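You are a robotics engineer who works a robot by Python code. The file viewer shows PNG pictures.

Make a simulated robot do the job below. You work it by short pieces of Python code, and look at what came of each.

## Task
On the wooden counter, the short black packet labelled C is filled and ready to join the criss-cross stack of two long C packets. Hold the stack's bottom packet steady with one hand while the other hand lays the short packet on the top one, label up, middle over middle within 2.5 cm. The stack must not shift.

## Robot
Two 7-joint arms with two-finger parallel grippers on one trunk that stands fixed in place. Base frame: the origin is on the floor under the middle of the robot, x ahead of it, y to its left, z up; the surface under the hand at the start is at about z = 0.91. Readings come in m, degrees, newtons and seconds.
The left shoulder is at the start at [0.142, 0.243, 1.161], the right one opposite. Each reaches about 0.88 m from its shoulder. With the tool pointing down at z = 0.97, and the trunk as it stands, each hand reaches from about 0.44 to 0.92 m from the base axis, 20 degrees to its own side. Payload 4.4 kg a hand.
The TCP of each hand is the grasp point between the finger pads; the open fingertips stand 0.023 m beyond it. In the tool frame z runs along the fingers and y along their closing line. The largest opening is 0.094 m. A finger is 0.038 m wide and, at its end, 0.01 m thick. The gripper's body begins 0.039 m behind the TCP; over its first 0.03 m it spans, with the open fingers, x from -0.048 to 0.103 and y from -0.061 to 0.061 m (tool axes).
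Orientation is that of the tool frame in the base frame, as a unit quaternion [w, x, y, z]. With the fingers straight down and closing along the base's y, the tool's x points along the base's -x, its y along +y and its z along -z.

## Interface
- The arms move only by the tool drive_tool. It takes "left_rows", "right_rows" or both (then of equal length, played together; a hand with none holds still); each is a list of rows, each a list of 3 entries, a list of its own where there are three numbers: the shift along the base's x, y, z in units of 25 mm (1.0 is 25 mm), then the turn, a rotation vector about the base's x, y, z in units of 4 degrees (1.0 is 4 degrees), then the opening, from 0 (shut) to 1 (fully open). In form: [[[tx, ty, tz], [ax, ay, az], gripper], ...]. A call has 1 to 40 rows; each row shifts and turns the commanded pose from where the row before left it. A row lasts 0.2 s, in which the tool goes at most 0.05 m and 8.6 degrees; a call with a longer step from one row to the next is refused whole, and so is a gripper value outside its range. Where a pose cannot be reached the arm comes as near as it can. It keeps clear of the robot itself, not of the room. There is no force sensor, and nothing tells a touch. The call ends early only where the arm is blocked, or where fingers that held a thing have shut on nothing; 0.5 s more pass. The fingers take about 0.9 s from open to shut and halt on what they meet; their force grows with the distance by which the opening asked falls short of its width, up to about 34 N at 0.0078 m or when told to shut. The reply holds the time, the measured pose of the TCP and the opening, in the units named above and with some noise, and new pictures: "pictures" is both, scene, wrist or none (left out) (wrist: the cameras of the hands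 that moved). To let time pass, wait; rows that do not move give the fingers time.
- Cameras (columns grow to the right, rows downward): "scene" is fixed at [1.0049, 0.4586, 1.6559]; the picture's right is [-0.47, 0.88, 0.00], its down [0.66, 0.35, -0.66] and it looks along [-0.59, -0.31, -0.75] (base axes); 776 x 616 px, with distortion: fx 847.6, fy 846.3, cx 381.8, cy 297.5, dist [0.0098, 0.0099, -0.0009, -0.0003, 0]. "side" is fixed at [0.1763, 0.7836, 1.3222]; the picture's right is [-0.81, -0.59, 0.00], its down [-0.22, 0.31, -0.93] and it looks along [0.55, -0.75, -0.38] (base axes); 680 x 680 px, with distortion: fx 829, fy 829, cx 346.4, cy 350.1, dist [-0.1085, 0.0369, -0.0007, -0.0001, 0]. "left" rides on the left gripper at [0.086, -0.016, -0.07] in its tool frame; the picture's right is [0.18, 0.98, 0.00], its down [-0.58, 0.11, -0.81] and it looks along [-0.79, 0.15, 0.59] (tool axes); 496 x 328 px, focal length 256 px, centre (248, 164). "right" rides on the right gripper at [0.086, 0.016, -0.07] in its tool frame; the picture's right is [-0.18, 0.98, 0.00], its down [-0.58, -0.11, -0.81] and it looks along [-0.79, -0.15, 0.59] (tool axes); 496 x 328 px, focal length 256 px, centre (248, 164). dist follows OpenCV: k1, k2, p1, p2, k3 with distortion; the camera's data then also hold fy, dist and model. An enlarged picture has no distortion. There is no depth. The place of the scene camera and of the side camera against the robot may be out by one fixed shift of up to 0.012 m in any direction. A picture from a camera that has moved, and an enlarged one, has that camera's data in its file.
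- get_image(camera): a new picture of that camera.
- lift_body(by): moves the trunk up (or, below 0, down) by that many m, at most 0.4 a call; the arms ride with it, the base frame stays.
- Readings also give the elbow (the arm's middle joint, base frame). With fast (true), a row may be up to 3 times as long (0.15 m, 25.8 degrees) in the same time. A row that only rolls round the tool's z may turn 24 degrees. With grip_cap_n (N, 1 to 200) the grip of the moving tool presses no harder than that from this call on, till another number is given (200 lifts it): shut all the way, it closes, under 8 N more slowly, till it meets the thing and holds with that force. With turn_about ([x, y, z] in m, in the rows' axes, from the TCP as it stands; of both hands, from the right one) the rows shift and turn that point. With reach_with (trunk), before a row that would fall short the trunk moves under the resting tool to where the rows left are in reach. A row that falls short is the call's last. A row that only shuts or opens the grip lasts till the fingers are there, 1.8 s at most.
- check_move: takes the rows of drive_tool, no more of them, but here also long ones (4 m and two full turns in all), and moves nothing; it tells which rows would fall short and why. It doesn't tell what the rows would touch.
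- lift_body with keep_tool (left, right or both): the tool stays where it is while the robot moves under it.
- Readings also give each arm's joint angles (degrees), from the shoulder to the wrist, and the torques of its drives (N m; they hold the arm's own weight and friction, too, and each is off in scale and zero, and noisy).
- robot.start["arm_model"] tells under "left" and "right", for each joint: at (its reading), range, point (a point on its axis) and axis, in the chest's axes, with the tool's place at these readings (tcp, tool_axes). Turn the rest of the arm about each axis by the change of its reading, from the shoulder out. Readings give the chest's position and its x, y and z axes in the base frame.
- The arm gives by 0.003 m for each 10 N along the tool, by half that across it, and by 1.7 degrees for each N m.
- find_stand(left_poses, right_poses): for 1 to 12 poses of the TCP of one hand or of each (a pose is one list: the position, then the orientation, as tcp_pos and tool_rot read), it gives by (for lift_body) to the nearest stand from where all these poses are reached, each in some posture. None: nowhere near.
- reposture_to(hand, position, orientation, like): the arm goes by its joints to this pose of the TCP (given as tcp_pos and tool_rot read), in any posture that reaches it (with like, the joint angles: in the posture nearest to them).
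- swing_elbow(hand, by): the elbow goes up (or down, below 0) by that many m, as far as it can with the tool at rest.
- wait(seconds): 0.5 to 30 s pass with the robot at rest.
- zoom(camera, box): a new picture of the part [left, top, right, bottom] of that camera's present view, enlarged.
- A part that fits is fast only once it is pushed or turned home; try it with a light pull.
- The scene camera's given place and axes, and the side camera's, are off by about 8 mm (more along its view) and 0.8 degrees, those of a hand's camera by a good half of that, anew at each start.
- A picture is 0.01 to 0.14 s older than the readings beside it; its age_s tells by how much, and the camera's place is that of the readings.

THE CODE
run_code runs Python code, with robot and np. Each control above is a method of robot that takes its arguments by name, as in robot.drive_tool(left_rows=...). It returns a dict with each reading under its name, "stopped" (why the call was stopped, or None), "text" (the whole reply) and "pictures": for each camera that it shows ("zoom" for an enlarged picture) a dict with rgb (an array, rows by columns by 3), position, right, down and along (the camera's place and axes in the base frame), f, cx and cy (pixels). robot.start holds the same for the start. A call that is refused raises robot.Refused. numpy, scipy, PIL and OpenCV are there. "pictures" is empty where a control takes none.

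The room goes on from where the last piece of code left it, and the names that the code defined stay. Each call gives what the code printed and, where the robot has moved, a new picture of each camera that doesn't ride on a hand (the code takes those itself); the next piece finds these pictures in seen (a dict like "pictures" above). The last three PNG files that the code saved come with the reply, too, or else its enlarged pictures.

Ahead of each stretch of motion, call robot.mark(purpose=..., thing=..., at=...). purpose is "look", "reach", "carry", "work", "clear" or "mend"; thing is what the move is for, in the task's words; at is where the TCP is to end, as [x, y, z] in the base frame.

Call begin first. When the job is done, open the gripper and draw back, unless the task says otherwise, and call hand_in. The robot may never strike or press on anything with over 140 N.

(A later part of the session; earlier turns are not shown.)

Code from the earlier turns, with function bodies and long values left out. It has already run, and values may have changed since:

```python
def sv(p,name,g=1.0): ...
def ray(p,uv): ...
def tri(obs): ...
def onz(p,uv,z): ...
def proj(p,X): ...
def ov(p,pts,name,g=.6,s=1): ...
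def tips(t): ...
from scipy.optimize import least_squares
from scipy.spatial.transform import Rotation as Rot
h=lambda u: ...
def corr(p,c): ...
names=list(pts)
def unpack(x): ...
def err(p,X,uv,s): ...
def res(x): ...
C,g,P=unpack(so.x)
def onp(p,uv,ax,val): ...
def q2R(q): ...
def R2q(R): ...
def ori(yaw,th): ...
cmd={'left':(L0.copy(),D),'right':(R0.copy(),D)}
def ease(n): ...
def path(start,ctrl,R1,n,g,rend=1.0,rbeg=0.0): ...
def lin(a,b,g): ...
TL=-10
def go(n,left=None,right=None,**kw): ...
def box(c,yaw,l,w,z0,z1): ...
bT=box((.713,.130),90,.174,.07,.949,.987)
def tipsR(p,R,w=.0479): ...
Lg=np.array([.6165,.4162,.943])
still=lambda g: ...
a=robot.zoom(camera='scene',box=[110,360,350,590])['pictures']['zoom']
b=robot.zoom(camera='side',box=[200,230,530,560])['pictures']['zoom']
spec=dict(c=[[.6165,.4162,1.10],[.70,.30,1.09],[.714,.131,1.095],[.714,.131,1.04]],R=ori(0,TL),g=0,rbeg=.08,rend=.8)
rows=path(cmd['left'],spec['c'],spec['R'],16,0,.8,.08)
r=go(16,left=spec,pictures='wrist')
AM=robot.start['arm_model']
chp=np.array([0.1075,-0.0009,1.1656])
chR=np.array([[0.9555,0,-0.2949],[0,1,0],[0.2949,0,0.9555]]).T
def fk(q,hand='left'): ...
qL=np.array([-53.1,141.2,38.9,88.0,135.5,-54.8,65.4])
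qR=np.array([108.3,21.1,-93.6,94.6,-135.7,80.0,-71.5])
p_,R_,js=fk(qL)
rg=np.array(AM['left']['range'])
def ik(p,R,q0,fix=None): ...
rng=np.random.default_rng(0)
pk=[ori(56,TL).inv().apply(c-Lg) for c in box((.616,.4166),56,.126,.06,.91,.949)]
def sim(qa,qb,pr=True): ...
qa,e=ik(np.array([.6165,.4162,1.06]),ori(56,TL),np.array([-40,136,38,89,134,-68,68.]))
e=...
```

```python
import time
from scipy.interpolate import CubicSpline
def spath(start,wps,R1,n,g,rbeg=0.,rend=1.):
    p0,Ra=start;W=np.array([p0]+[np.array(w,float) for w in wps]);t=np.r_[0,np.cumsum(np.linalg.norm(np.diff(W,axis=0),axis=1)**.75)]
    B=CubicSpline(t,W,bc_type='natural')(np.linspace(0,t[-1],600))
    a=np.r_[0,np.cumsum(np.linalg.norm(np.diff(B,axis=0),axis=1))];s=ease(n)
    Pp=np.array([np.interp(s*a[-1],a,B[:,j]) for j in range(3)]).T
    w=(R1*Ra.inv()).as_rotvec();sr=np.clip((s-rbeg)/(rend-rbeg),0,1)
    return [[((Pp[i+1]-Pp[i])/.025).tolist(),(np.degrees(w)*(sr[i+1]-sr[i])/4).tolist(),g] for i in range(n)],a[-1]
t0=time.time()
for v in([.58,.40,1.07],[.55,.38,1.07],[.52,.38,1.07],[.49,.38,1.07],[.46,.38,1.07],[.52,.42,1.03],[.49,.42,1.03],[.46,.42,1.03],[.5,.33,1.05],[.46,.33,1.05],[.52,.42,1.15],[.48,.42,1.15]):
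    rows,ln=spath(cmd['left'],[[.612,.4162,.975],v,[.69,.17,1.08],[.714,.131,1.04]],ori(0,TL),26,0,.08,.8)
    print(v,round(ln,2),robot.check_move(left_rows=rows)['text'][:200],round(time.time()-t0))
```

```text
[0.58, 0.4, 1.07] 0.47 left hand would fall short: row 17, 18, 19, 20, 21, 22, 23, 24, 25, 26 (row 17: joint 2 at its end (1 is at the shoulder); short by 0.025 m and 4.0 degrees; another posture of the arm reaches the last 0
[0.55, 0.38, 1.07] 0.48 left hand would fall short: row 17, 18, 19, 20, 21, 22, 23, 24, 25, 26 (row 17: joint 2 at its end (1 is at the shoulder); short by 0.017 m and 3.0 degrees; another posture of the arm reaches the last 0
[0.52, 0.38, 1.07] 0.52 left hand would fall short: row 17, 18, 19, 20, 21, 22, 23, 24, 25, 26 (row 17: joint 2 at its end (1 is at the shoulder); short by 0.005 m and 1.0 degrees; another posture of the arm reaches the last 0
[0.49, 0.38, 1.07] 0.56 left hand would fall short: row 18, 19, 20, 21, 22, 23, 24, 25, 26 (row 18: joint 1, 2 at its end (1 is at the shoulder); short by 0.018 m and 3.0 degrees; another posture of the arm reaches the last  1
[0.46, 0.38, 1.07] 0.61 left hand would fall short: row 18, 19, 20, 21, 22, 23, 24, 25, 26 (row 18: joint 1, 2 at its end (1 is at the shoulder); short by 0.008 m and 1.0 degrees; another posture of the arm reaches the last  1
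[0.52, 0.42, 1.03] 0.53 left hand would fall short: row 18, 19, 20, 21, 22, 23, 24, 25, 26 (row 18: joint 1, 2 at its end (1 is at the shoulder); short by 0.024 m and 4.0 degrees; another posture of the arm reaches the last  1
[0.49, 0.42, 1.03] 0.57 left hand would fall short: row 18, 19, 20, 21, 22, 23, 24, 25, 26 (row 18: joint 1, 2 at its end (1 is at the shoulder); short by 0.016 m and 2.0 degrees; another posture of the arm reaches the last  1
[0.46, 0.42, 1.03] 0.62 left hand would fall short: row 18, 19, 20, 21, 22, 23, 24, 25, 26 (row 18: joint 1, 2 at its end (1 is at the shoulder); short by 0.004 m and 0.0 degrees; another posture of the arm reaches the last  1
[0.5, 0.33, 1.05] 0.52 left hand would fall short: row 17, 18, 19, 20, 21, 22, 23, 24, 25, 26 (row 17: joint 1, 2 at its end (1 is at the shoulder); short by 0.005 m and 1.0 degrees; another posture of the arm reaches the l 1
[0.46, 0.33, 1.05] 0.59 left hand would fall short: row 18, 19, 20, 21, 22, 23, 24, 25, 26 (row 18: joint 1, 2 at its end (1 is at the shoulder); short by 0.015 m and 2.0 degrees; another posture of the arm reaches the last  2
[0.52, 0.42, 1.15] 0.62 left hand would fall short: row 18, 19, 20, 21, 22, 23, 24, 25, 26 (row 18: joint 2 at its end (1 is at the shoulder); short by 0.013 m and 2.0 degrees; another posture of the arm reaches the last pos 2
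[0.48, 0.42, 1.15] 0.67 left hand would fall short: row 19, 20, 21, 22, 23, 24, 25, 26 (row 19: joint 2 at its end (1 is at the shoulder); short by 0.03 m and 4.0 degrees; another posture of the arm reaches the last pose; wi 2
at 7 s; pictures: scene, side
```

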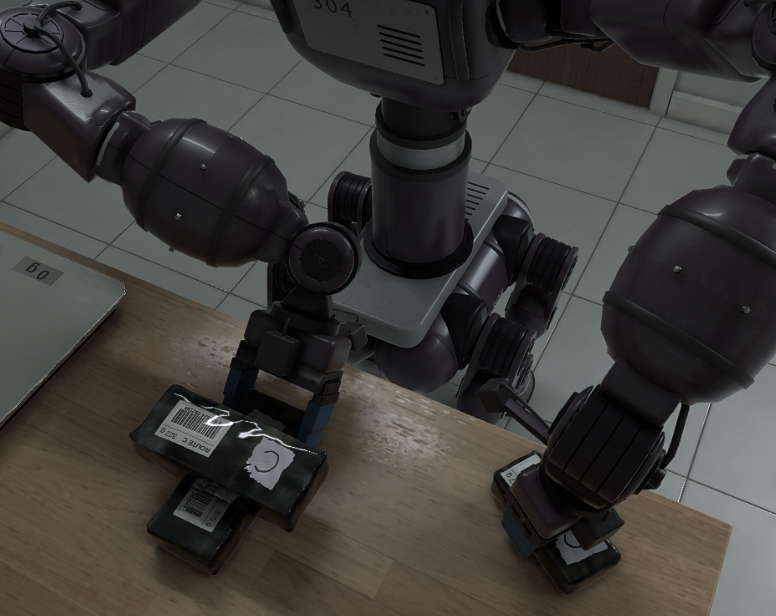

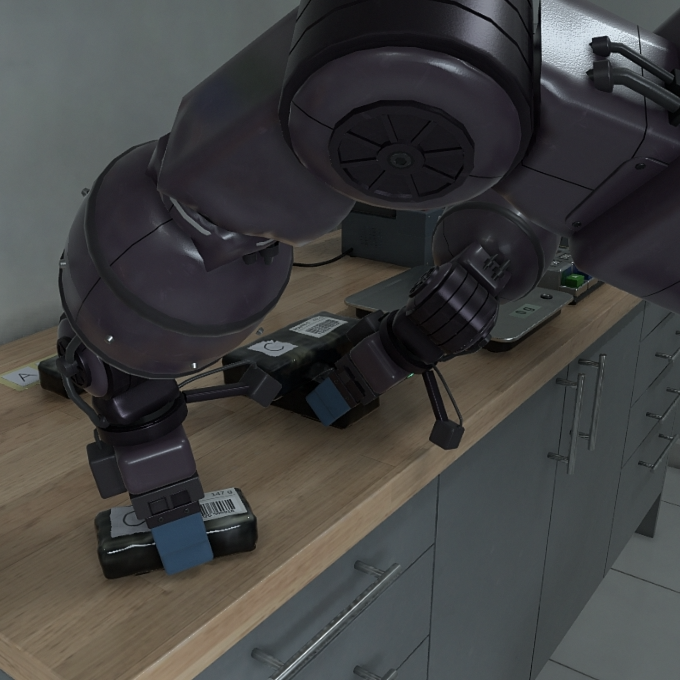

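```python
from scipy.optimize import minimize
def jac(q):
    p,R,_=fk(q);J=np.zeros((6,7))
    for i in range(7):
        d=q.copy();d[i]+=.05;a,b,_=fk(d);J[:3,i]=(a-p)/.05;J[3:,i]=(b*R.inv()).as_rotvec()/.05
    return p,R,J
def track(q,p1,R1,n=15):
    p0,R0_,_=fk(q);w=(R1*R0_.inv()).as_rotvec();q=q.copy()
    for s in list(np.linspace(0,1,n+1)[1:])+[1]:
        p,R,J=jac(q);e=np.r_[p0+(p1-p0)*s-p,(Rot.from_rotvec(w*s)*R0_*R.inv()).as_rotvec()];q+=np.linalg.pinv(J)@e
    return q
print(track(qL,np.array([.616,.4166,1.0]),ori(56,TL)))
upT=ori(56,TL).inv().apply([0,0,1]);goal=np.array([.70,.17,1.08])
def ev(qa,qb):
    F=[fk(qa+(qb-qa)*s) for s in np.linspace(0,1,7)];Pp=np.array([f[0] for f in F]);tl=np.array([1-f[1].apply(upT)[2] for f in F])
    ln=np.linalg.norm(np.diff(Pp,axis=0),axis=1).sum()+np.linalg.norm(goal-Pp[-1])
    yaw=np.degrees(np.arctan2(*(-F[-1][1].apply([1,0,0]))[[1,0]]))
    return ln+1.0*tl.mean()+5*tl[-1]+100*(np.clip(1.02-Pp[:,2],0,1)**2).sum()+100*(np.clip(.33-Pp[Pp[:,0]<.64,1],0,1)**2).sum()+1e-4*(yaw-25)**2,ln
for pa in([.6165,.4162,1.02],[.58,.39,1.03],[.55,.37,1.04],[.52,.36,1.04]):
    qa=track(qL,np.array(pa),ori(50,TL))
    s=minimize(lambda x:ev(qa,x*30)[0],np.array([55,90,-30,110,100,-95,70.])/30,method='L-BFGS-B',bounds=np.array([(50,130),(30,88),(-140,0),(10,138),(-160,160),(-108,108),(-170,170)])/30,options=dict(maxiter=40))
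    print(pa,qa.round(0),(s.x*30).round(0),ev(qa,s.x*30)[1]+np.linalg.norm(pa-Lg));sim(qa,s.x*30)
```

```text
[-45.1651 137.7678  38.28    89.8813 134.0808 -61.5657  67.3758]
[0.6165, 0.4162, 1.02] [-43. 137.  39.  89. 133. -65.  62.] [  50.   88.  -16.  119.  107. -104.   74.] 0.6208452612476599
[[0.616 0.416 1.02  0.    0.987 0.33  0.504 1.332]
 [0.596 0.443 1.054 1.632 1.019 0.296 0.521 1.344]
 [0.574 0.464 1.078 2.229 1.042 0.263 0.539 1.345]
 [0.552 0.477 1.092 1.963 1.057 0.235 0.557 1.336]
 [0.532 0.483 1.098 1.115 1.064 0.213 0.573 1.319]
 [0.518 0.48  1.097 0.619 1.064 0.2   0.587 1.296]
 [0.509 0.47  1.094 1.631 1.059 0.196 0.597 1.268]
 [0.505 0.452 1.089 2.511 1.053 0.202 0.604 1.239]
 [0.505 0.427 1.086 2.77  1.05  0.218 0.607 1.211]
 [0.507 0.397 1.087 2.212 1.052 0.242 0.603 1.188]
 [0.511 0.363 1.092 1.708 1.057 0.274 0.594 1.17 ]]
[0.58, 0.39, 1.03] [-37. 133.  37. 100. 129. -65.  70.] [  57.   88.  -24.  119.  107. -102.   76.] 0.5840158177363123
[[0.58  0.39  1.03  0.    0.997 0.304 0.517 1.341]
 [0.565 0.418 1.058 1.698 1.023 0.273 0.534 1.346]
 [0.549 0.439 1.076 2.393 1.041 0.244 0.55  1.342]
 [0.533 0.452 1.087 2.327 1.051 0.221 0.566 1.329]
 [0.52  0.458 1.091 1.93  1.056 0.205 0.58  1.309]
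 [0.511 0.457 1.09  1.909 1.056 0.197 0.591 1.285]
 [0.507 0.447 1.087 2.517 1.052 0.199 0.6   1.259]
 [0.506 0.43  1.083 3.155 1.047 0.209 0.604 1.233]
 [0.509 0.408 1.082 3.294 1.046 0.229 0.604 1.209]
 [0.514 0.38  1.084 2.63  1.049 0.255 0.599 1.191]
 [0.52  0.348 1.09  1.492 1.056 0.288 0.589 1.18 ]]
[0.55, 0.37, 1.04] [-32. 130.  36. 108. 126. -65.  76.] [  66.   88.  -34.  119.  108. -100.   78.] 0.5692080086296677
[[0.55  0.37  1.04  0.    1.007 0.284 0.528 1.344]
 [0.54  0.398 1.062 1.756 1.027 0.255 0.543 1.345]
 [0.528 0.418 1.077 2.559 1.041 0.23  0.558 1.337]
 [0.518 0.432 1.085 2.727 1.049 0.211 0.573 1.321]
 [0.51  0.438 1.087 2.735 1.051 0.2   0.585 1.3  ]
 [0.506 0.436 1.085 3.033 1.05  0.197 0.595 1.276]
 [0.505 0.426 1.082 3.609 1.047 0.203 0.601 1.252]
 [0.508 0.409 1.08  4.055 1.043 0.218 0.604 1.229]
 [0.514 0.387 1.079 3.946 1.043 0.241 0.601 1.21 ]
 [0.52  0.36  1.083 2.974 1.047 0.27  0.594 1.197]
 [0.527 0.33  1.09  1.329 1.056 0.302 0.582 1.192]]
[0.52, 0.36, 1.04] [-28. 126.  35. 114. 123. -65.  81.] [ 66.  88. -35. 119. 108. -99.  77.] 0.5539116089223712
[[0.52  0.36  1.04  0.    1.007 0.264 0.542 1.34 ]
 [0.514 0.385 1.057 1.596 1.022 0.239 0.555 1.336]
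 [0.508 0.404 1.069 2.402 1.033 0.219 0.568 1.325]
 [0.502 0.416 1.075 2.713 1.039 0.204 0.58  1.308]
 [0.498 0.421 1.076 2.9   1.041 0.197 0.59  1.288]
 [0.498 0.42  1.075 3.237 1.04  0.198 0.598 1.265]
 [0.5   0.412 1.073 3.685 1.038 0.207 0.603 1.243]
 [0.505 0.397 1.072 3.958 1.036 0.223 0.604 1.223]
 [0.512 0.378 1.073 3.731 1.036 0.245 0.601 1.207]
 [0.52  0.355 1.076 2.739 1.041 0.272 0.594 1.196]
 [0.528 0.329 1.084 1.088 1.049 0.303 0.582 1.193]]
at 7 s; pictures: none, as the robot has not moved
```

```python
qa=track(qL,np.array([.6165,.4162,1.01]),ori(56,TL))
for pb,j1 in(([.54,.35,1.09],68),([.57,.33,1.09],72),([.60,.31,1.09],78)):
    qb,e=ik(np.array(pb),ori(20,TL),np.array([66,85,-34,115,108,-100,78.]),(0,j1));print(qb.round(1),e);sim(qa,qb)
    print(' then',track(qb,np.array([.714,.131,1.06]),ori(0,TL)).round(0))
```

```text
[  68.    88.4  -37.   114.9  107.4 -101.9   67. ] 4.946549933588176e-06
[[0.616 0.416 1.01  0.    0.977 0.331 0.503 1.33 ]
 [0.598 0.451 1.05  2.419 1.014 0.295 0.521 1.346]
 [0.575 0.478 1.076 3.364 1.04  0.26  0.539 1.349]
 [0.554 0.495 1.091 3.103 1.054 0.23  0.556 1.34 ]
 [0.536 0.502 1.094 2.184 1.059 0.209 0.573 1.322]
 [0.524 0.499 1.091 1.912 1.057 0.198 0.587 1.297]
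 [0.519 0.484 1.084 3.005 1.048 0.199 0.597 1.269]
 [0.52  0.46  1.078 4.072 1.041 0.212 0.602 1.241]
 [0.526 0.429 1.076 4.237 1.038 0.235 0.602 1.218]
 [0.533 0.391 1.08  2.993 1.043 0.267 0.595 1.203]
 [0.54  0.35  1.09  0.    1.057 0.304 0.581 1.198]]
 then [  92.   45.  -53.   78.   89. -110.   53.]
[  72.    81.6  -38.6  110.2  104.5 -105.2   68.7] 5.167815983242016e-06
[[0.616 0.416 1.01  0.    0.977 0.331 0.503 1.33 ]
 [0.598 0.457 1.052 2.642 1.016 0.291 0.523 1.345]
 [0.575 0.489 1.08  3.591 1.042 0.254 0.544 1.345]
 [0.553 0.509 1.092 3.266 1.055 0.223 0.563 1.331]
 [0.537 0.517 1.093 2.637 1.057 0.204 0.581 1.307]
 [0.528 0.512 1.085 3.263 1.05  0.197 0.594 1.277]
 [0.528 0.494 1.076 4.809 1.038 0.204 0.603 1.244]
 [0.536 0.464 1.069 5.955 1.029 0.224 0.605 1.214]
 [0.547 0.425 1.068 5.873 1.028 0.256 0.599 1.191]
 [0.56  0.38  1.075 4.008 1.037 0.297 0.585 1.178]
 [0.57  0.33  1.09  0.    1.057 0.341 0.563 1.179]]
 then [  92.   45.  -53.   78.   89. -110.   53.]
[  78.    77.   -44.   105.2  103.  -105.5   68.9] 6.999638180796644e-06
[[0.616 0.416 1.01  0.    0.977 0.331 0.503 1.33 ]
 [0.599 0.464 1.055 3.07  1.018 0.289 0.525 1.345]
 [0.576 0.501 1.083 4.222 1.045 0.249 0.547 1.343]
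 [0.554 0.524 1.093 4.054 1.056 0.218 0.568 1.325]
 [0.54  0.533 1.09  3.845 1.054 0.2   0.586 1.297]
 [0.535 0.526 1.079 4.925 1.042 0.197 0.599 1.263]
 [0.54  0.503 1.066 6.689 1.026 0.21  0.605 1.227]
 [0.554 0.468 1.058 7.857 1.016 0.238 0.604 1.197]
 [0.571 0.421 1.059 7.511 1.017 0.277 0.593 1.176]
 [0.588 0.367 1.069 5.019 1.031 0.324 0.573 1.169]
 [0.6   0.31  1.09  0.    1.057 0.371 0.544 1.177]]
 then [  93.   45.  -55.   78.   90. -109.   53.]
at 7 s; pictures: none, as the robot has not moved
```

```python
robot.mark(purpose='carry',thing='short black packet labelled C, onto the top packet of the stack',at=[.714,.131,1.022])
r=go(4,left=dict(c=[[.607,.408,1.01]],g=0),pictures='wrist')
ov(r['pictures']['left'],[],'l.png',.6,2)
qa=np.array(r['left_joint angles'])
pb=np.array([.57,.33,1.085]);Rb=ori(20,TL)
qb,e=ik(pb,Rb,np.array([66,85,-34,115,108,-100,78.]),(0,80));print(qb.round(1),e);_=sim(qa,qb)
```

```text
t: 8.6
left_tcp_pos: [0.6071, 0.4091, 1.0091]
left_tool_rot: [-0.078, -0.469, 0.879, -0.041]
left_gripper_width: 0.0617
left_joint angles: [-42.5, 136.8, 37.6, 92.6, 133.2, -62.1, 69.7]
left_joint torques: [16.62, 2.87, 7.63, -6.26, 0.34, 0.11, -0.22]
left_elbow: [0.3286, 0.5058, 1.3347]
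right_tcp_pos: [0.6403, 0.1303, 0.9452]
right_tool_rot: [0.383, 0.0, 0.924, 0.0]
right_gripper_width: 0.076
right_joint angles: [108.3, 21.1, -93.6, 94.6, -135.7, 80.0, -71.6]
right_joint torques: [26.6, 4.75, 8.99, -3.43, -1.13, 0.72, 0.29]
right_elbow: [0.5258, -0.1942, 1.1788]
left joints allow a turn about the tool's z of: [250.0, -110.0]
trunk travel left (down, up): [-0.173, 0.215]
chest position: [0.1074, -0.0008, 1.1656]
chest axes: [[0.9555, -0.0001, -0.2949], [0.0, 1.0, -0.0001], [0.2949, 0.0001, 0.9555]]
[ 80.   85.5 -50.9 110.8 107.1 -99.   67. ] 6.5490888065204034e-06
[[0.608 0.408 1.01  0.129 0.977 0.327 0.505 1.333]
 [0.592 0.45  1.051 2.935 1.014 0.288 0.524 1.348]
 [0.571 0.483 1.077 4.173 1.039 0.251 0.543 1.349]
 [0.551 0.504 1.088 4.088 1.05  0.222 0.561 1.336]
 [0.536 0.511 1.088 3.583 1.052 0.203 0.578 1.314]
 [0.529 0.506 1.081 3.934 1.045 0.197 0.591 1.286]
 [0.53  0.488 1.071 5.177 1.033 0.204 0.6   1.256]
 [0.538 0.458 1.064 6.175 1.025 0.225 0.602 1.23 ]
 [0.549 0.42  1.063 6.01  1.024 0.256 0.597 1.212]
 [0.561 0.376 1.07  4.078 1.033 0.294 0.585 1.204]
 [0.57  0.33  1.085 0.    1.052 0.335 0.565 1.21 ]]
at 9 s; pictures: scene, side, l.png
```

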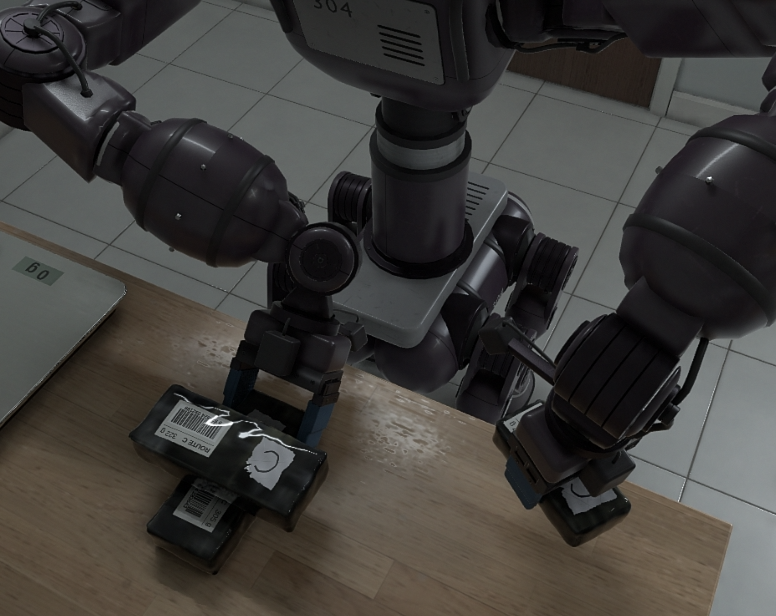

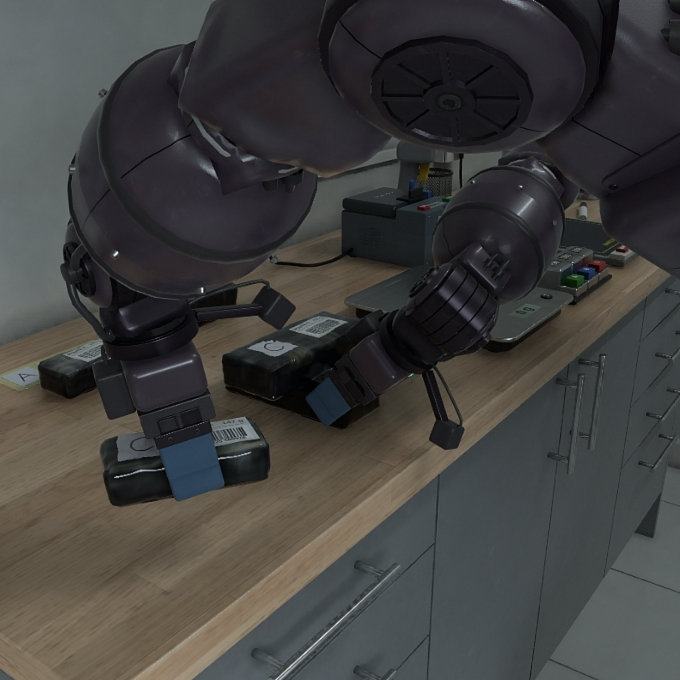

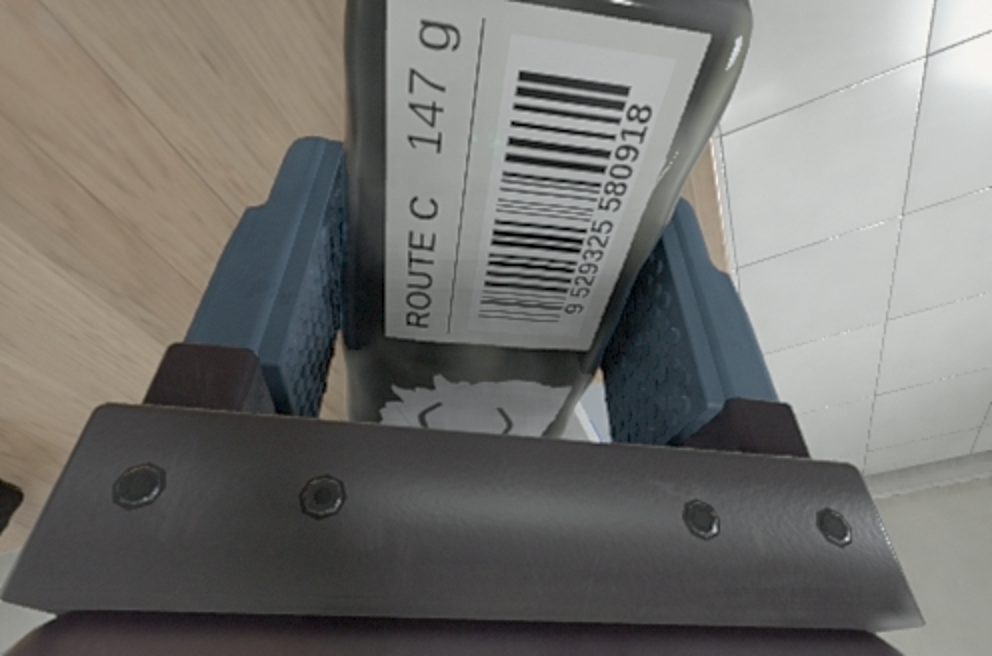

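```python
r=robot.reposture_to(hand='left',position=pb.tolist(),orientation=[float(x) for x in R2q(Rb)],like=qb.tolist());print(r['text'])
cmd['left']=(pb,Rb)
rows=path(cmd['left'],[[.68,.24,1.09],[.714,.131,1.09],[.714,.131,1.04]],ori(0,TL),11,0,.7)
print(cmd['left'][0]+np.cumsum([x[0] for x in rows],0)*.025)
print(robot.check_move(left_rows=rows+[[[0,0,-.8],[0,0,0],0]])['text'])
```

```text
Traceback (most recent call last):
  File "code21", line 2, in <module>
    r=robot.reposture_to(hand='left',position=pb.tolist(),orientation=[float(x) for x in R2q(Rb)],like=qb.tolist());print(r['text'])
Refused: it found no way there; nothing moved
at 9 s; pictures: scene, side
```

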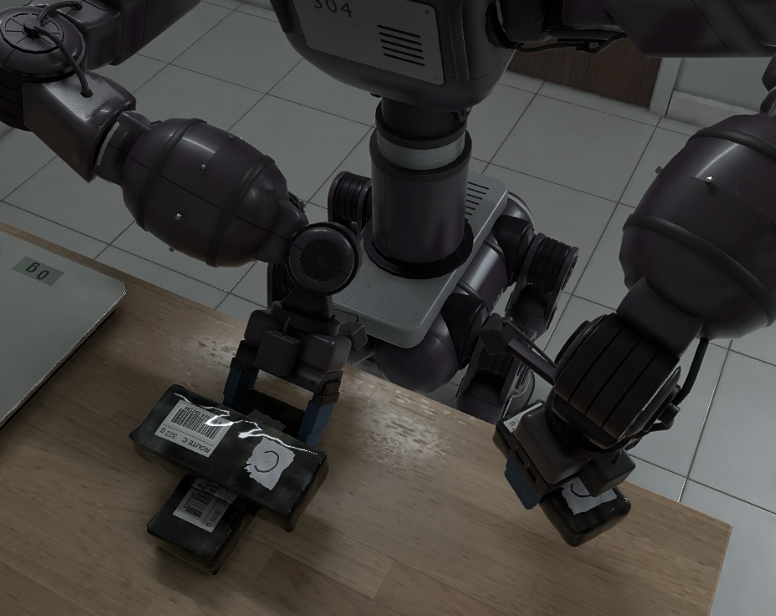

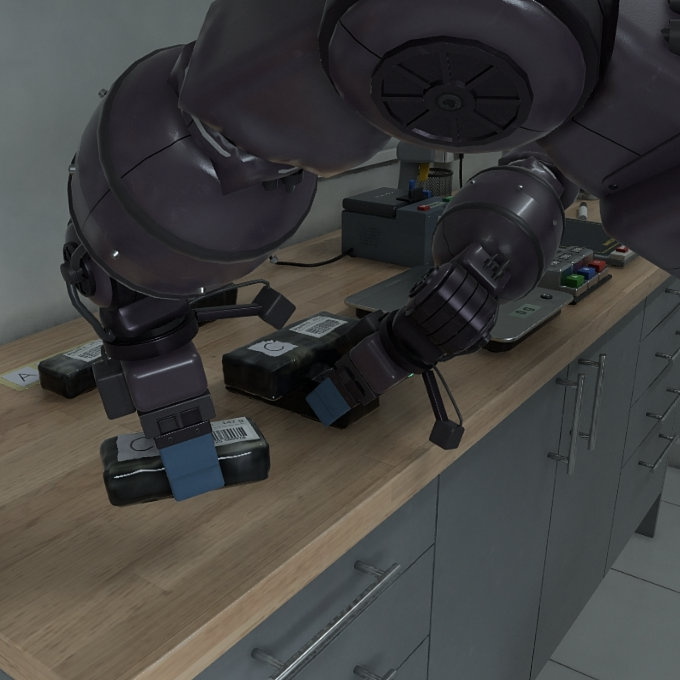

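```python
done=False
for pb,yw,j1 in(([.55,.37,1.09],25,70),([.54,.40,1.10],30,65),([.53,.42,1.11],40,60)):
    pb=np.array(pb);Rb=ori(yw,TL)
    qb,e=ik(pb,Rb,np.array([66,85,-34,115,108,-100,78.]),(0,j1));o=sim(qa,qb,False);print(pb,qb.round(1),round(e,3),o[:,1].max(),o[:,3].max())
    try:
        r=robot.reposture_to(hand='left',position=pb.tolist(),orientation=[float(x) for x in R2q(Rb)],like=qb.tolist());print(r['text']);done=True;break
    except robot.Refused as ex: print(ex)
if done:
    cmd['left']=(pb,Rb)
    rows=path(cmd['left'],[[.68,.26,1.09],[.714,.131,1.09],[.714,.131,1.04]],ori(0,TL),12,0,.7)
    print(robot.check_move(left_rows=rows+[[[0,0,-.8],[0,0,0],0]])['text'])
```

```text
[0.55 0.37 1.09] [ 70.   90.9 -41.  111.9 108.1 -99.6  67.2] 0.0 0.5024733528057141 3.947830057617251
it found no way there; nothing moved
[0.54 0.4  1.1 ] [ 65.   95.4 -36.6 111.1 110.1 -99.   67.2] 0.0 0.5009538360791489 4.213488039291223
it found no way there; nothing moved
[0.53 0.42 1.11] [ 60.   99.8 -32.5 110.8 112.7 -96.9  73.2] 0.0 0.4962386125942453 4.329941565226641
it found no way there; nothing moved
at 9 s; pictures: scene, side
```

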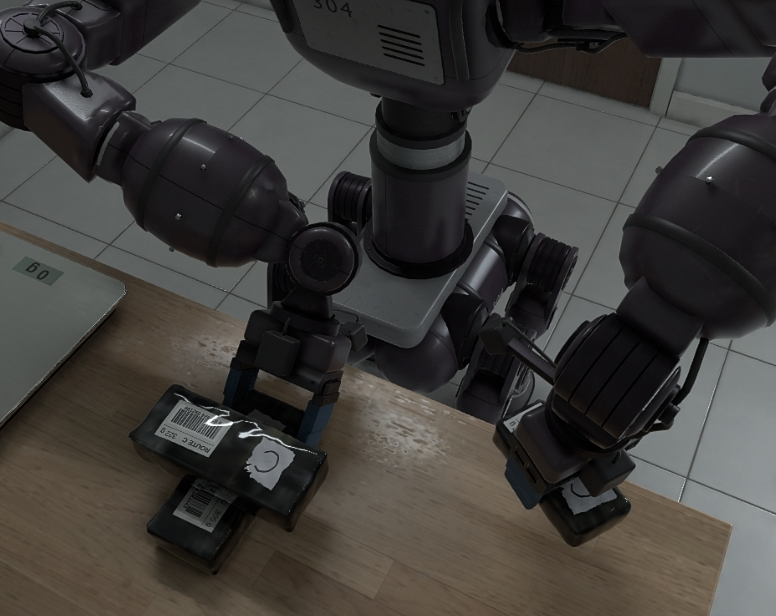

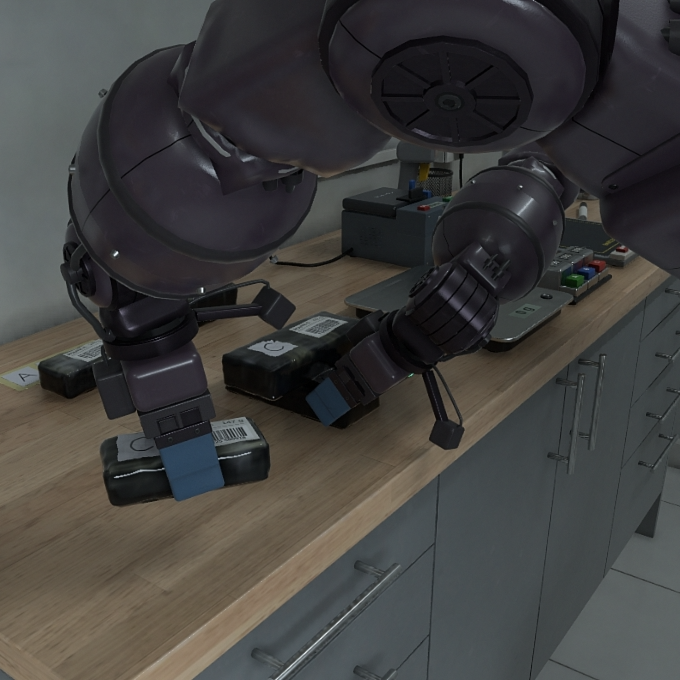

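```python
print(cmd['left'][0])
rng=np.random.default_rng(1);good=[];t0=time.time();N=0
def mk(v1,v2,n=30): return spath(cmd['left'],[v1,v2,[.69,.18,1.075],[.714,.131,1.04]],ori(0,TL),n,0,.0,.6)
while time.time()-t0<50:
    v1=rng.uniform([.42,.36,1.03],[.56,.52,1.22]);v2=rng.uniform([.44,.31,1.02],[.62,.48,1.12])
    rows,ln=mk(v1,v2)
    if ln>.8: continue
    N+=1
    if 'every row' in robot.check_move(left_rows=rows)['text']: good.append((ln,v1,v2))
print(N,len(good))
for gq in sorted(good,key=lambda a:a[0])[:15]: print(gq)
```

```text
[0.607 0.408 1.01 ]
281 37
(np.float64(0.596039268243926), array([0.4354, 0.3925, 1.0839]), array([0.4965, 0.3632, 1.0777]))
(np.float64(0.6020489723643312), array([0.4365, 0.4176, 1.0478]), array([0.5479, 0.3543, 1.0464]))
(np.float64(0.6062282175424851), array([0.4346, 0.3697, 1.0896]), array([0.4561, 0.3767, 1.0778]))
(np.float64(0.6205530108502324), array([0.4416, 0.4416, 1.0574]), array([0.5691, 0.357 , 1.0334]))
(np.float64(0.6271311560507496), array([0.4652, 0.4571, 1.0779]), array([0.5402, 0.4407, 1.0487]))
(np.float64(0.6348818555556417), array([0.4313, 0.4194, 1.1067]), array([0.5323, 0.3697, 1.0935]))
(np.float64(0.6363109530954966), array([0.4475, 0.399 , 1.1239]), array([0.534 , 0.3914, 1.0741]))
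(np.float64(0.636518920599483), array([0.4779, 0.4699, 1.0926]), array([0.5492, 0.4339, 1.0331]))
(np.float64(0.6411456520684246), array([0.4811, 0.4891, 1.0746]), array([0.5929, 0.431 , 1.0401]))
(np.float64(0.6420199276968517), array([0.4346, 0.423 , 1.0561]), array([0.5401, 0.4075, 1.0332]))
(np.float64(0.6454917012038621), array([0.4237, 0.3824, 1.0863]), array([0.5008, 0.3844, 1.0498]))
(np.float64(0.6489664400008027), array([0.4671, 0.4376, 1.068 ]), array([0.4875, 0.4603, 1.1131]))
(np.float64(0.6508253220505795), array([0.4531, 0.4896, 1.0507]), array([0.5296, 0.3998, 1.0209]))
(np.float64(0.659369097747721), array([0.4565, 0.4226, 1.1313]), array([0.4684, 0.357 , 1.062 ]))
(np.float64(0.6666426258743617), array([0.452 , 0.4351, 1.0958]), array([0.4612, 0.3503, 1.0258]))
at 9 s; pictures: scene, side
```

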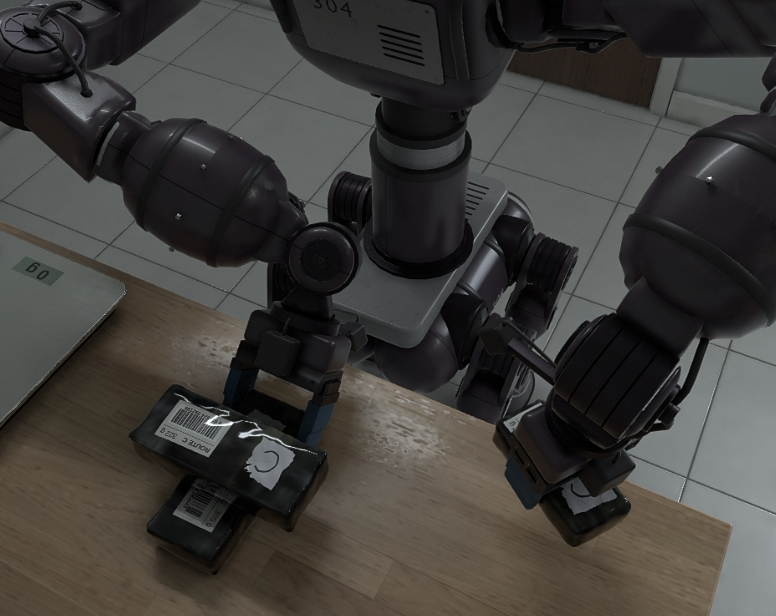

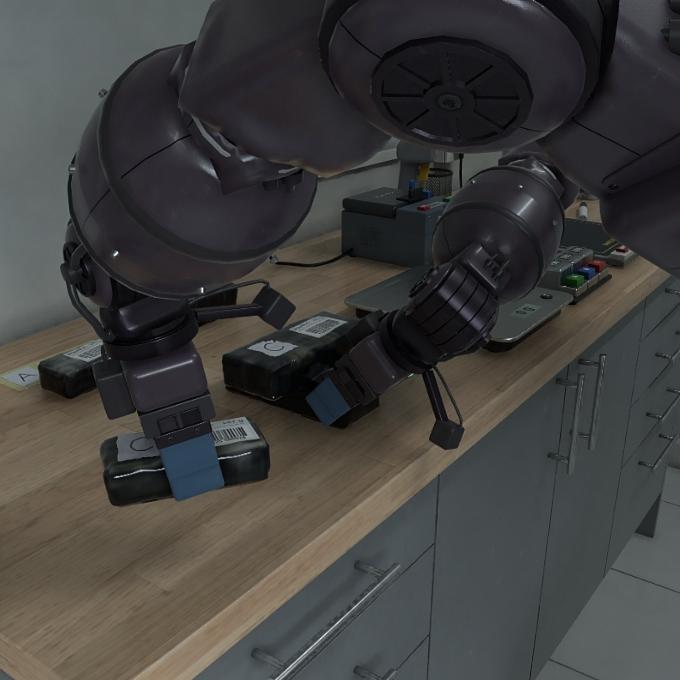

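```python
def mk(v1,v2,n=26): return spath(cmd['left'],[v1,v2,[.705,.205,1.072],[.714,.131,1.042]],ori(0,TL),n,0,.0,.6)
dn=[[[0,0,-.8],[0,0,0],0]]
for v1,v2 in(([.465,.455,1.08],[.54,.43,1.045]),([.455,.44,1.08],[.53,.41,1.045]),([.445,.425,1.08],[.53,.39,1.045]),([.47,.445,1.085],[.53,.42,1.04]),([.48,.46,1.08],[.54,.44,1.04]),([.435,.41,1.075],[.53,.375,1.05])):
    rows,ln=mk(v1,v2);ok='every row' in robot.check_move(left_rows=rows+dn)['text']
    k=sum('every row' in robot.check_move(left_rows=mk(np.array(v1)+d,np.array(v2)+d+rng.normal(0,.004,3))[0]+dn)['text'] for d in rng.normal(0,.007,(12,3)))
    print(v1,v2,round(ln,3),ok,k)
```

```text
[0.465, 0.455, 1.08] [0.54, 0.43, 1.045] 0.624 True 8
[0.455, 0.44, 1.08] [0.53, 0.41, 1.045] 0.621 True 6
[0.445, 0.425, 1.08] [0.53, 0.39, 1.045] 0.623 False 7
[0.47, 0.445, 1.085] [0.53, 0.42, 1.04] 0.613 True 9
[0.48, 0.46, 1.08] [0.54, 0.44, 1.04] 0.612 True 8
[0.435, 0.41, 1.075] [0.53, 0.375, 1.05] 0.624 False 3
at 9 s; pictures: scene, side
```

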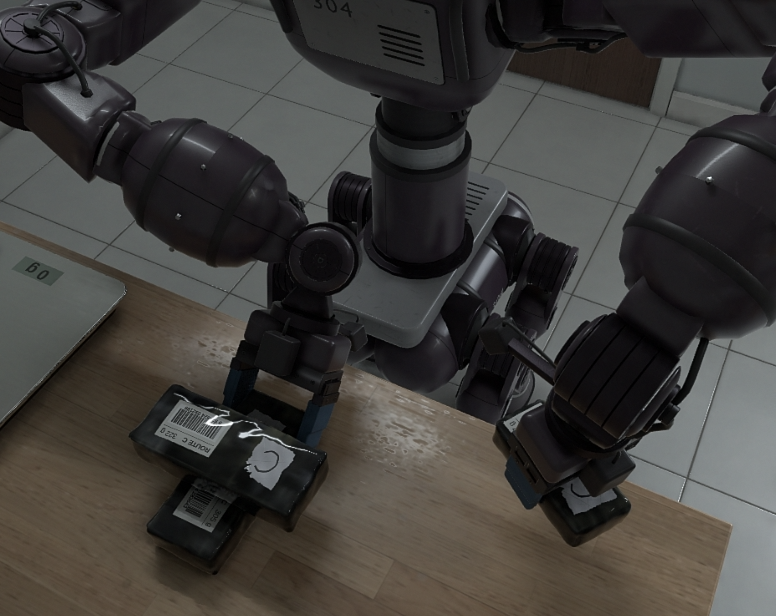

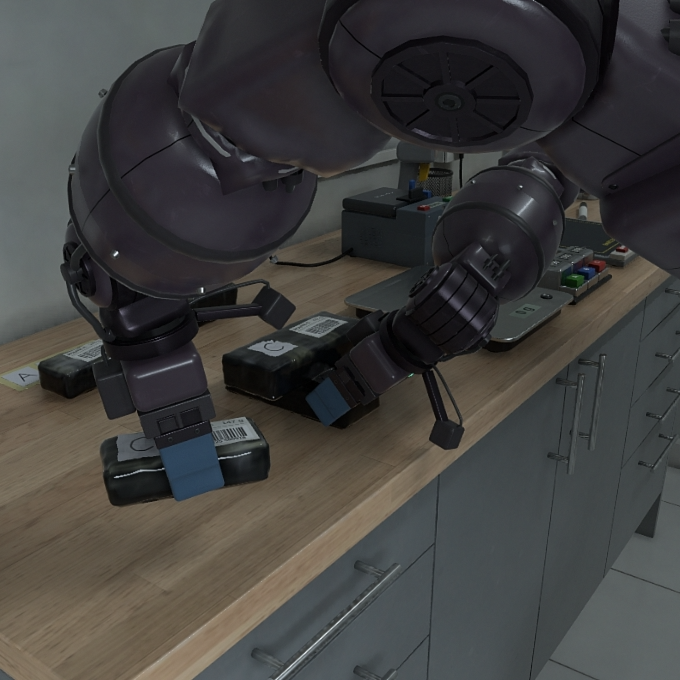

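```python
import collections,re
for v1,v2 in(([.47,.445,1.085],[.53,.42,1.04]),([.46,.46,1.10],[.53,.44,1.04]),([.47,.47,1.10],[.54,.45,1.04]),([.47,.46,1.12],[.53,.44,1.05]),([.46,.45,1.11],[.51,.43,1.04]),([.48,.48,1.10],[.54,.46,1.04]),([.465,.46,1.13],[.53,.44,1.07])):
    rows,ln=mk(v1,v2);ok='every row' in robot.check_move(left_rows=rows+dn)['text']
    T=[robot.check_move(left_rows=mk(np.array(v1)+d,np.array(v2)+d+rng.normal(0,.004,3))[0]+dn)['text'] for d in rng.normal(0,.007,(16,3))]
    print(v1,v2,round(ln,3),ok,collections.Counter('ok' if 'every row' in t else t[t.find('(row'):][:45] for t in T))
```

```text
[0.47, 0.445, 1.085] [0.53, 0.42, 1.04] 0.613 True Counter({'ok': 10, '(row 17: joint 1, 2 at its end (1 is at the s': 3, '(row 18: joint 1, 2 at its end (1 is at the s': 3})
[0.46, 0.46, 1.1] [0.53, 0.44, 1.04] 0.667 False Counter({'(row 18: joint 1, 2 at its end (1 is at the s': 11, 'ok': 5})
[0.47, 0.47, 1.1] [0.54, 0.45, 1.04] 0.665 False Counter({'(row 18: joint 1, 2 at its end (1 is at the s': 11, 'ok': 5})
[0.47, 0.46, 1.12] [0.53, 0.44, 1.05] 0.67 True Counter({'(row 18: joint 1, 2 at its end (1 is at the s': 9, 'ok': 7})
[0.46, 0.45, 1.11] [0.51, 0.43, 1.04] 0.671 False Counter({'(row 18: joint 1, 2 at its end (1 is at the s': 12, 'ok': 4})
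[0.48, 0.48, 1.1] [0.54, 0.46, 1.04] 0.663 True Counter({'ok': 8, '(row 18: joint 1, 2 at its end (1 is at the s': 6, '(row 17: joint 1, 2 at its end (1 is at the s': 2})
[0.465, 0.46, 1.13] [0.53, 0.44, 1.07] 0.673 True Counter({'ok': 13, '(row 18: joint 1, 2 at its end (1 is at the s': 3})
at 9 s; pictures: scene, side
```

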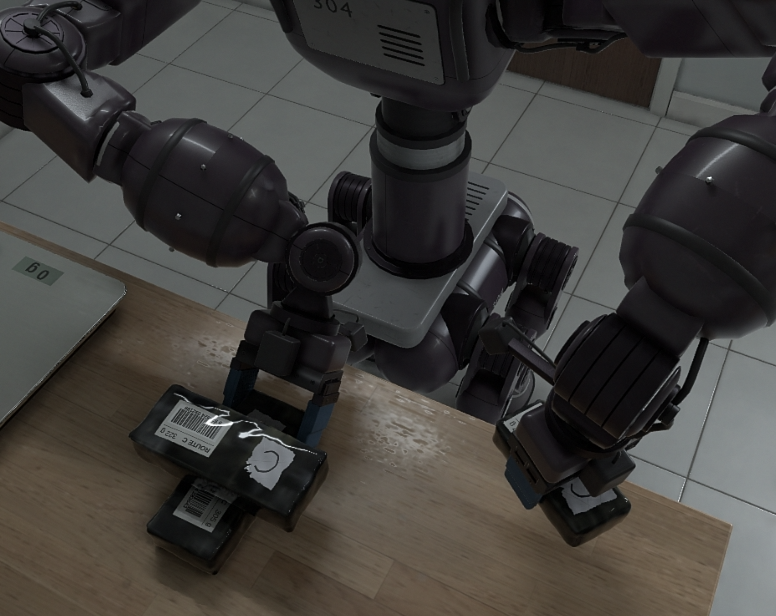

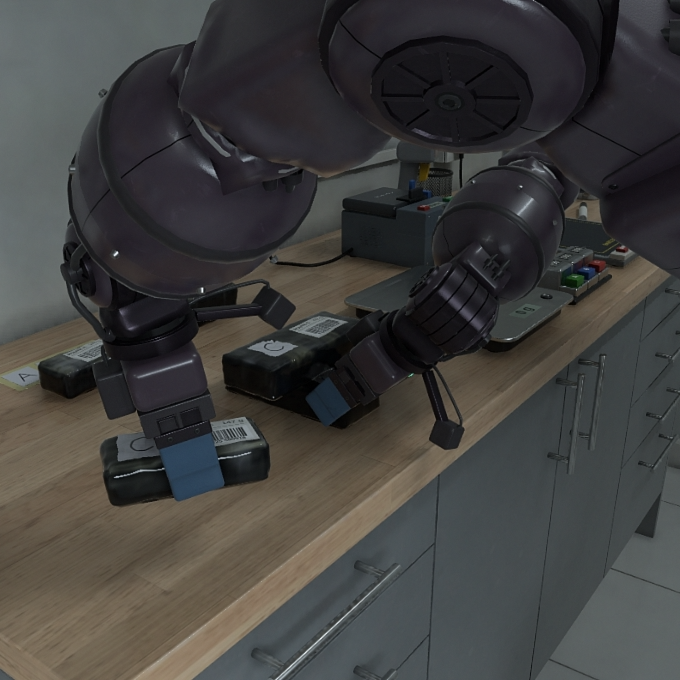

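```python
t0=time.time()
for v1,v2 in(([.48,.45,1.13],[.54,.43,1.075]),([.47,.44,1.14],[.53,.42,1.085]),([.46,.42,1.14],[.52,.40,1.09]),([.48,.45,1.16],[.54,.43,1.10]),([.47,.45,1.15],[.54,.43,1.11]),([.49,.47,1.14],[.55,.45,1.085]),([.47,.445,1.115],[.53,.425,1.07]),([.47,.43,1.17],[.53,.41,1.11]),([.465,.455,1.115],[.54,.43,1.08])):
    rows,ln=mk(v1,v2);ok='every row' in robot.check_move(left_rows=rows+dn)['text']
    T=[robot.check_move(left_rows=mk(np.array(v1)+d,np.array(v2)+d+rng.normal(0,.004,3))[0]+dn)['text'] for d in rng.normal(0,.006,(14,3))]
    print(v1,v2,round(ln,3),ok,sum('every row' in t for t in T))
```

```text
[0.48, 0.45, 1.13] [0.54, 0.43, 1.075] 0.636 False 2
[0.47, 0.44, 1.14] [0.53, 0.42, 1.085] 0.646 False 4
[0.46, 0.42, 1.14] [0.52, 0.4, 1.09] 0.639 False 3
[0.48, 0.45, 1.16] [0.54, 0.43, 1.1] 0.662 False 0
[0.47, 0.45, 1.15] [0.54, 0.43, 1.11] 0.657 False 0
[0.49, 0.47, 1.14] [0.55, 0.45, 1.085] 0.654 False 0
[0.47, 0.445, 1.115] [0.53, 0.425, 1.07] 0.628 True 9
[0.47, 0.43, 1.17] [0.53, 0.41, 1.11] 0.663 False 0
[0.465, 0.455, 1.115] [0.54, 0.43, 1.08] 0.64 True 6
at 9 s; pictures: scene, side
```

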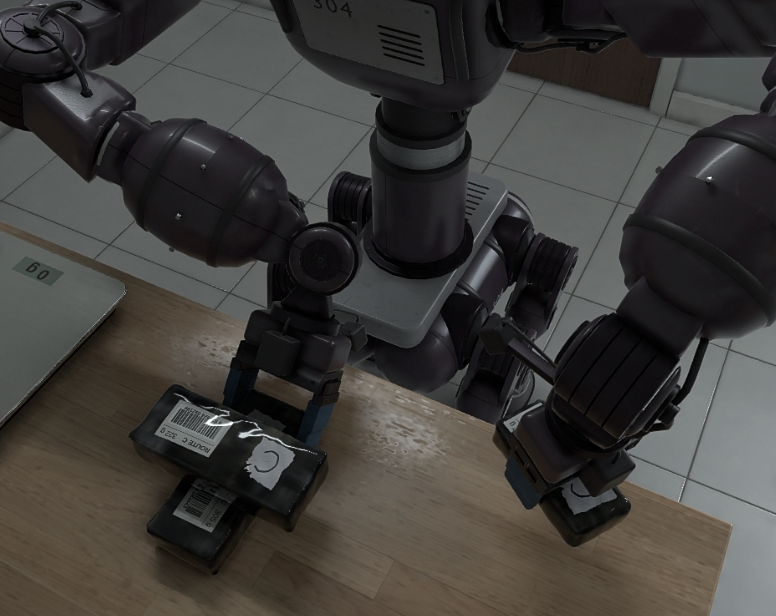

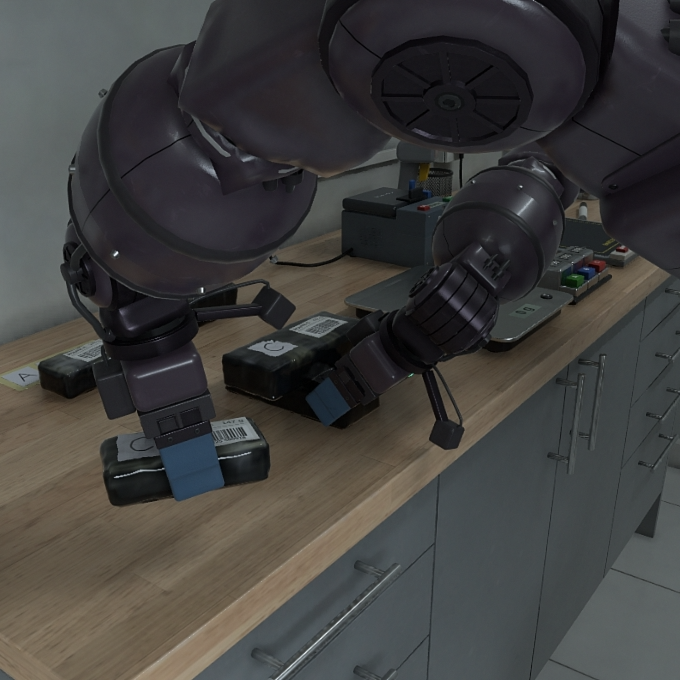

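```python
r=go(8,left=dict(c=[[.53,.43,1.08],[.472,.445,1.095]],R=ori(30,TL),g=0))
def mk2(v,n=18): return spath(cmd['left'],[v,[.705,.205,1.072],[.714,.131,1.042]],ori(0,TL),n,0,.0,.5)
for v in([.55,.39,1.08],[.54,.40,1.06],[.53,.42,1.045],[.53,.40,1.04],[.51,.40,1.04],[.55,.44,1.05],[.52,.42,1.02]):
    print(v,'every row' in robot.check_move(left_rows=mk2(v)[0]+dn)['text'],sum('every row' in robot.check_move(left_rows=mk2(np.array(v)+d)[0]+dn)['text'] for d in rng.normal(0,.005,(6,3))))
```

```text
t: 10.7
left_tcp_pos: [0.4733, 0.4443, 1.0955]
left_tool_rot: [-0.084, -0.26, 0.962, -0.024]
left_gripper_width: 0.0617
left_joint angles: [-17.4, 106.1, 39.0, 114.4, 114.4, -92.0, 59.3]
left_joint torques: [7.62, 13.16, 9.94, -3.37, 0.2, 0.12, -0.17]
left_elbow: [0.1802, 0.6028, 1.2626]
right_tcp_pos: [0.6403, 0.1303, 0.9451]
right_tool_rot: [0.383, 0.0, 0.924, 0.0]
right_gripper_width: 0.076
right_joint angles: [108.4, 21.1, -93.6, 94.6, -135.7, 80.0, -71.6]
right_joint torques: [26.66, 4.54, 8.95, -2.88, -1.0, 0.93, 0.33]
right_elbow: [0.5258, -0.1942, 1.1788]
left joints allow a turn about the tool's z of: [230.0, -110.0]
trunk travel left (down, up): [-0.173, 0.215]
chest position: [0.1076, -0.0009, 1.1656]
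chest axes: [[0.9555, 0.0001, -0.2951], [-0.0001, 1.0, 0.0], [0.2951, 0.0, 0.9555]]
[0.55, 0.39, 1.08] True 6
[0.54, 0.4, 1.06] True 6
[0.53, 0.42, 1.045] True 6
[0.53, 0.4, 1.04] True 6
[0.51, 0.4, 1.04] True 6
[0.55, 0.44, 1.05] True 6
[0.52, 0.42, 1.02] True 6
at 11 s; pictures: scene, side
```

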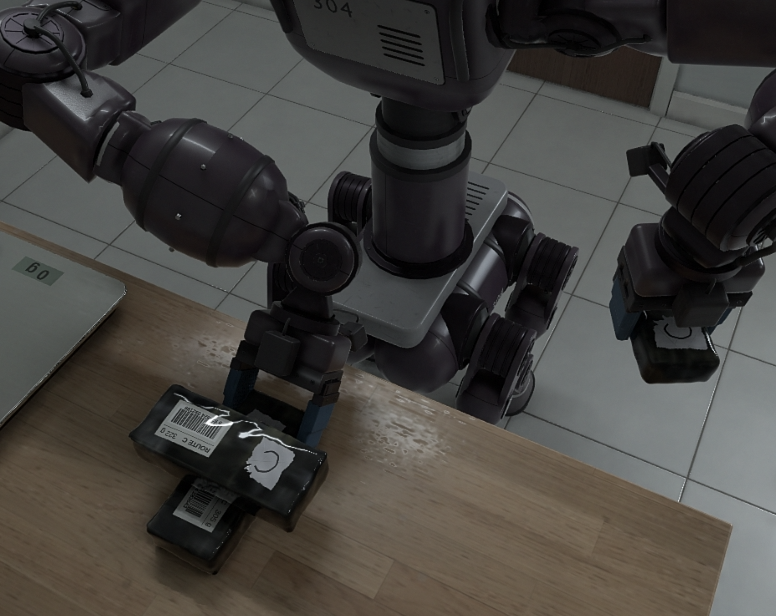

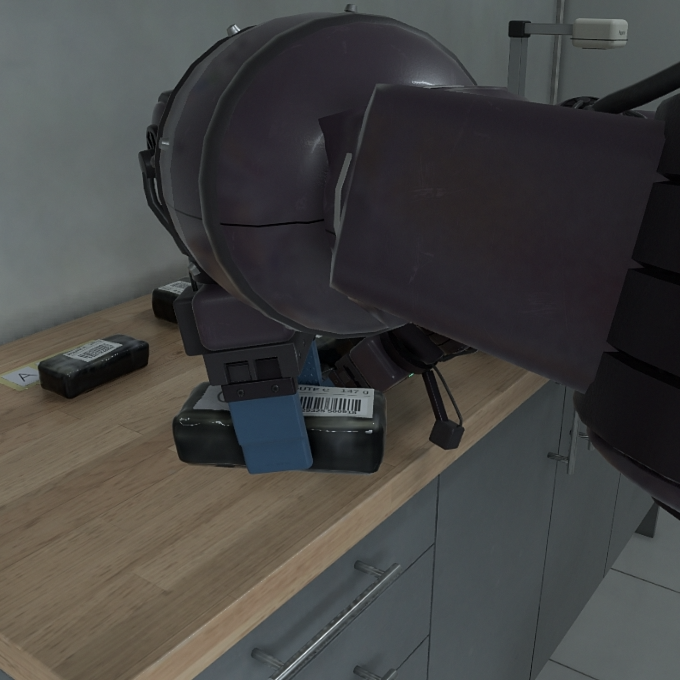

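```python
rows,_=mk2([.54,.405,1.062])
print(cmd['left'][0]+np.cumsum([x[0] for x in rows],0)*.025)
assert 'every row' in robot.check_move(left_rows=rows+dn)['text']
r=robot.drive_tool(left_rows=rows,pictures='wrist');print(r['text'],r['stopped'])
cmd['left']=(np.array([.714,.131,1.042]),ori(0,TL))
ov(corr(r['pictures']['left'],C['left']),bT,'l.png',.7,2)
a=robot.zoom(camera='scene',box=[80,300,380,590])['pictures']['zoom'];ov(corr(a,C['scene']),[P[n] for n in names if n[0]!='S'],'s.png')
b=robot.zoom(camera='side',box=[190,210,430,450])['pictures']['zoom'];ov(corr(b,C['side']),box((.714,.131),0,.123,.056,1.009,1.045),'d.png',.6)
```

```text
[[0.4789 0.4416 1.0905]
 [0.4899 0.4361 1.0835]
 [0.5047 0.4281 1.0751]
 [0.5228 0.417  1.0669]
 [0.5436 0.4023 1.0613]
 [0.5658 0.3841 1.0594]
 [0.5885 0.3634 1.0602]
 [0.6111 0.3407 1.0628]
 [0.633  0.3165 1.0663]
 [0.6536 0.2914 1.07  ]
 [0.6725 0.2656 1.073 ]
 [0.6888 0.2395 1.0744]
 [0.7016 0.2138 1.0733]
 [0.7096 0.1895 1.0684]
 [0.7131 0.1684 1.0607]
 [0.7141 0.1514 1.0528]
 [0.7141 0.1388 1.0462]
 [0.714  0.131  1.042 ]]
t: 15.2
left_tcp_pos: [0.6996, 0.2199, 1.0731]
left_tool_rot: [-0.087, -0.002, 0.996, -0.001]
left_gripper_width: 0.044
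left_joint angles: [95.7, 59.4, -63.9, 84.1, 99.2, -103.0, 47.4]
left_joint torques: [25.98, 8.24, 10.28, -0.82, 0.11, 0.1, -0.22]
left_elbow: [0.4655, 0.4459, 1.1953]
right_tcp_pos: [0.6402, 0.1302, 0.9451]
right_tool_rot: [0.383, 0.0, 0.924, 0.0]
right_gripper_width: 0.076
right_joint angles: [108.2, 21.0, -93.7, 94.5, -135.8, 79.9, -71.5]
right_joint torques: [25.43, 4.9, 8.98, -3.19, -1.03, 0.81, 0.31]
right_elbow: [0.5276, -0.1969, 1.1786]
left joints allow a turn about the tool's z of: [220.0, -120.0]
trunk travel left (down, up): [-0.173, 0.215]
chest position: [0.1068, -0.0008, 1.1663]
chest axes: [[0.9562, -0.0002, -0.2928], [0.0002, 1.0, -0.0001], [0.2928, 0.0001, 0.9562]]
stopped in row 13 (left hand): the held thing left the tool; the commanded pose is now the measured one stopped in row 13 (left hand): the held thing left the tool; the commanded pose is now the measured one
at 16 s; pictures: scene, side, l.png, s.png, d.png
```

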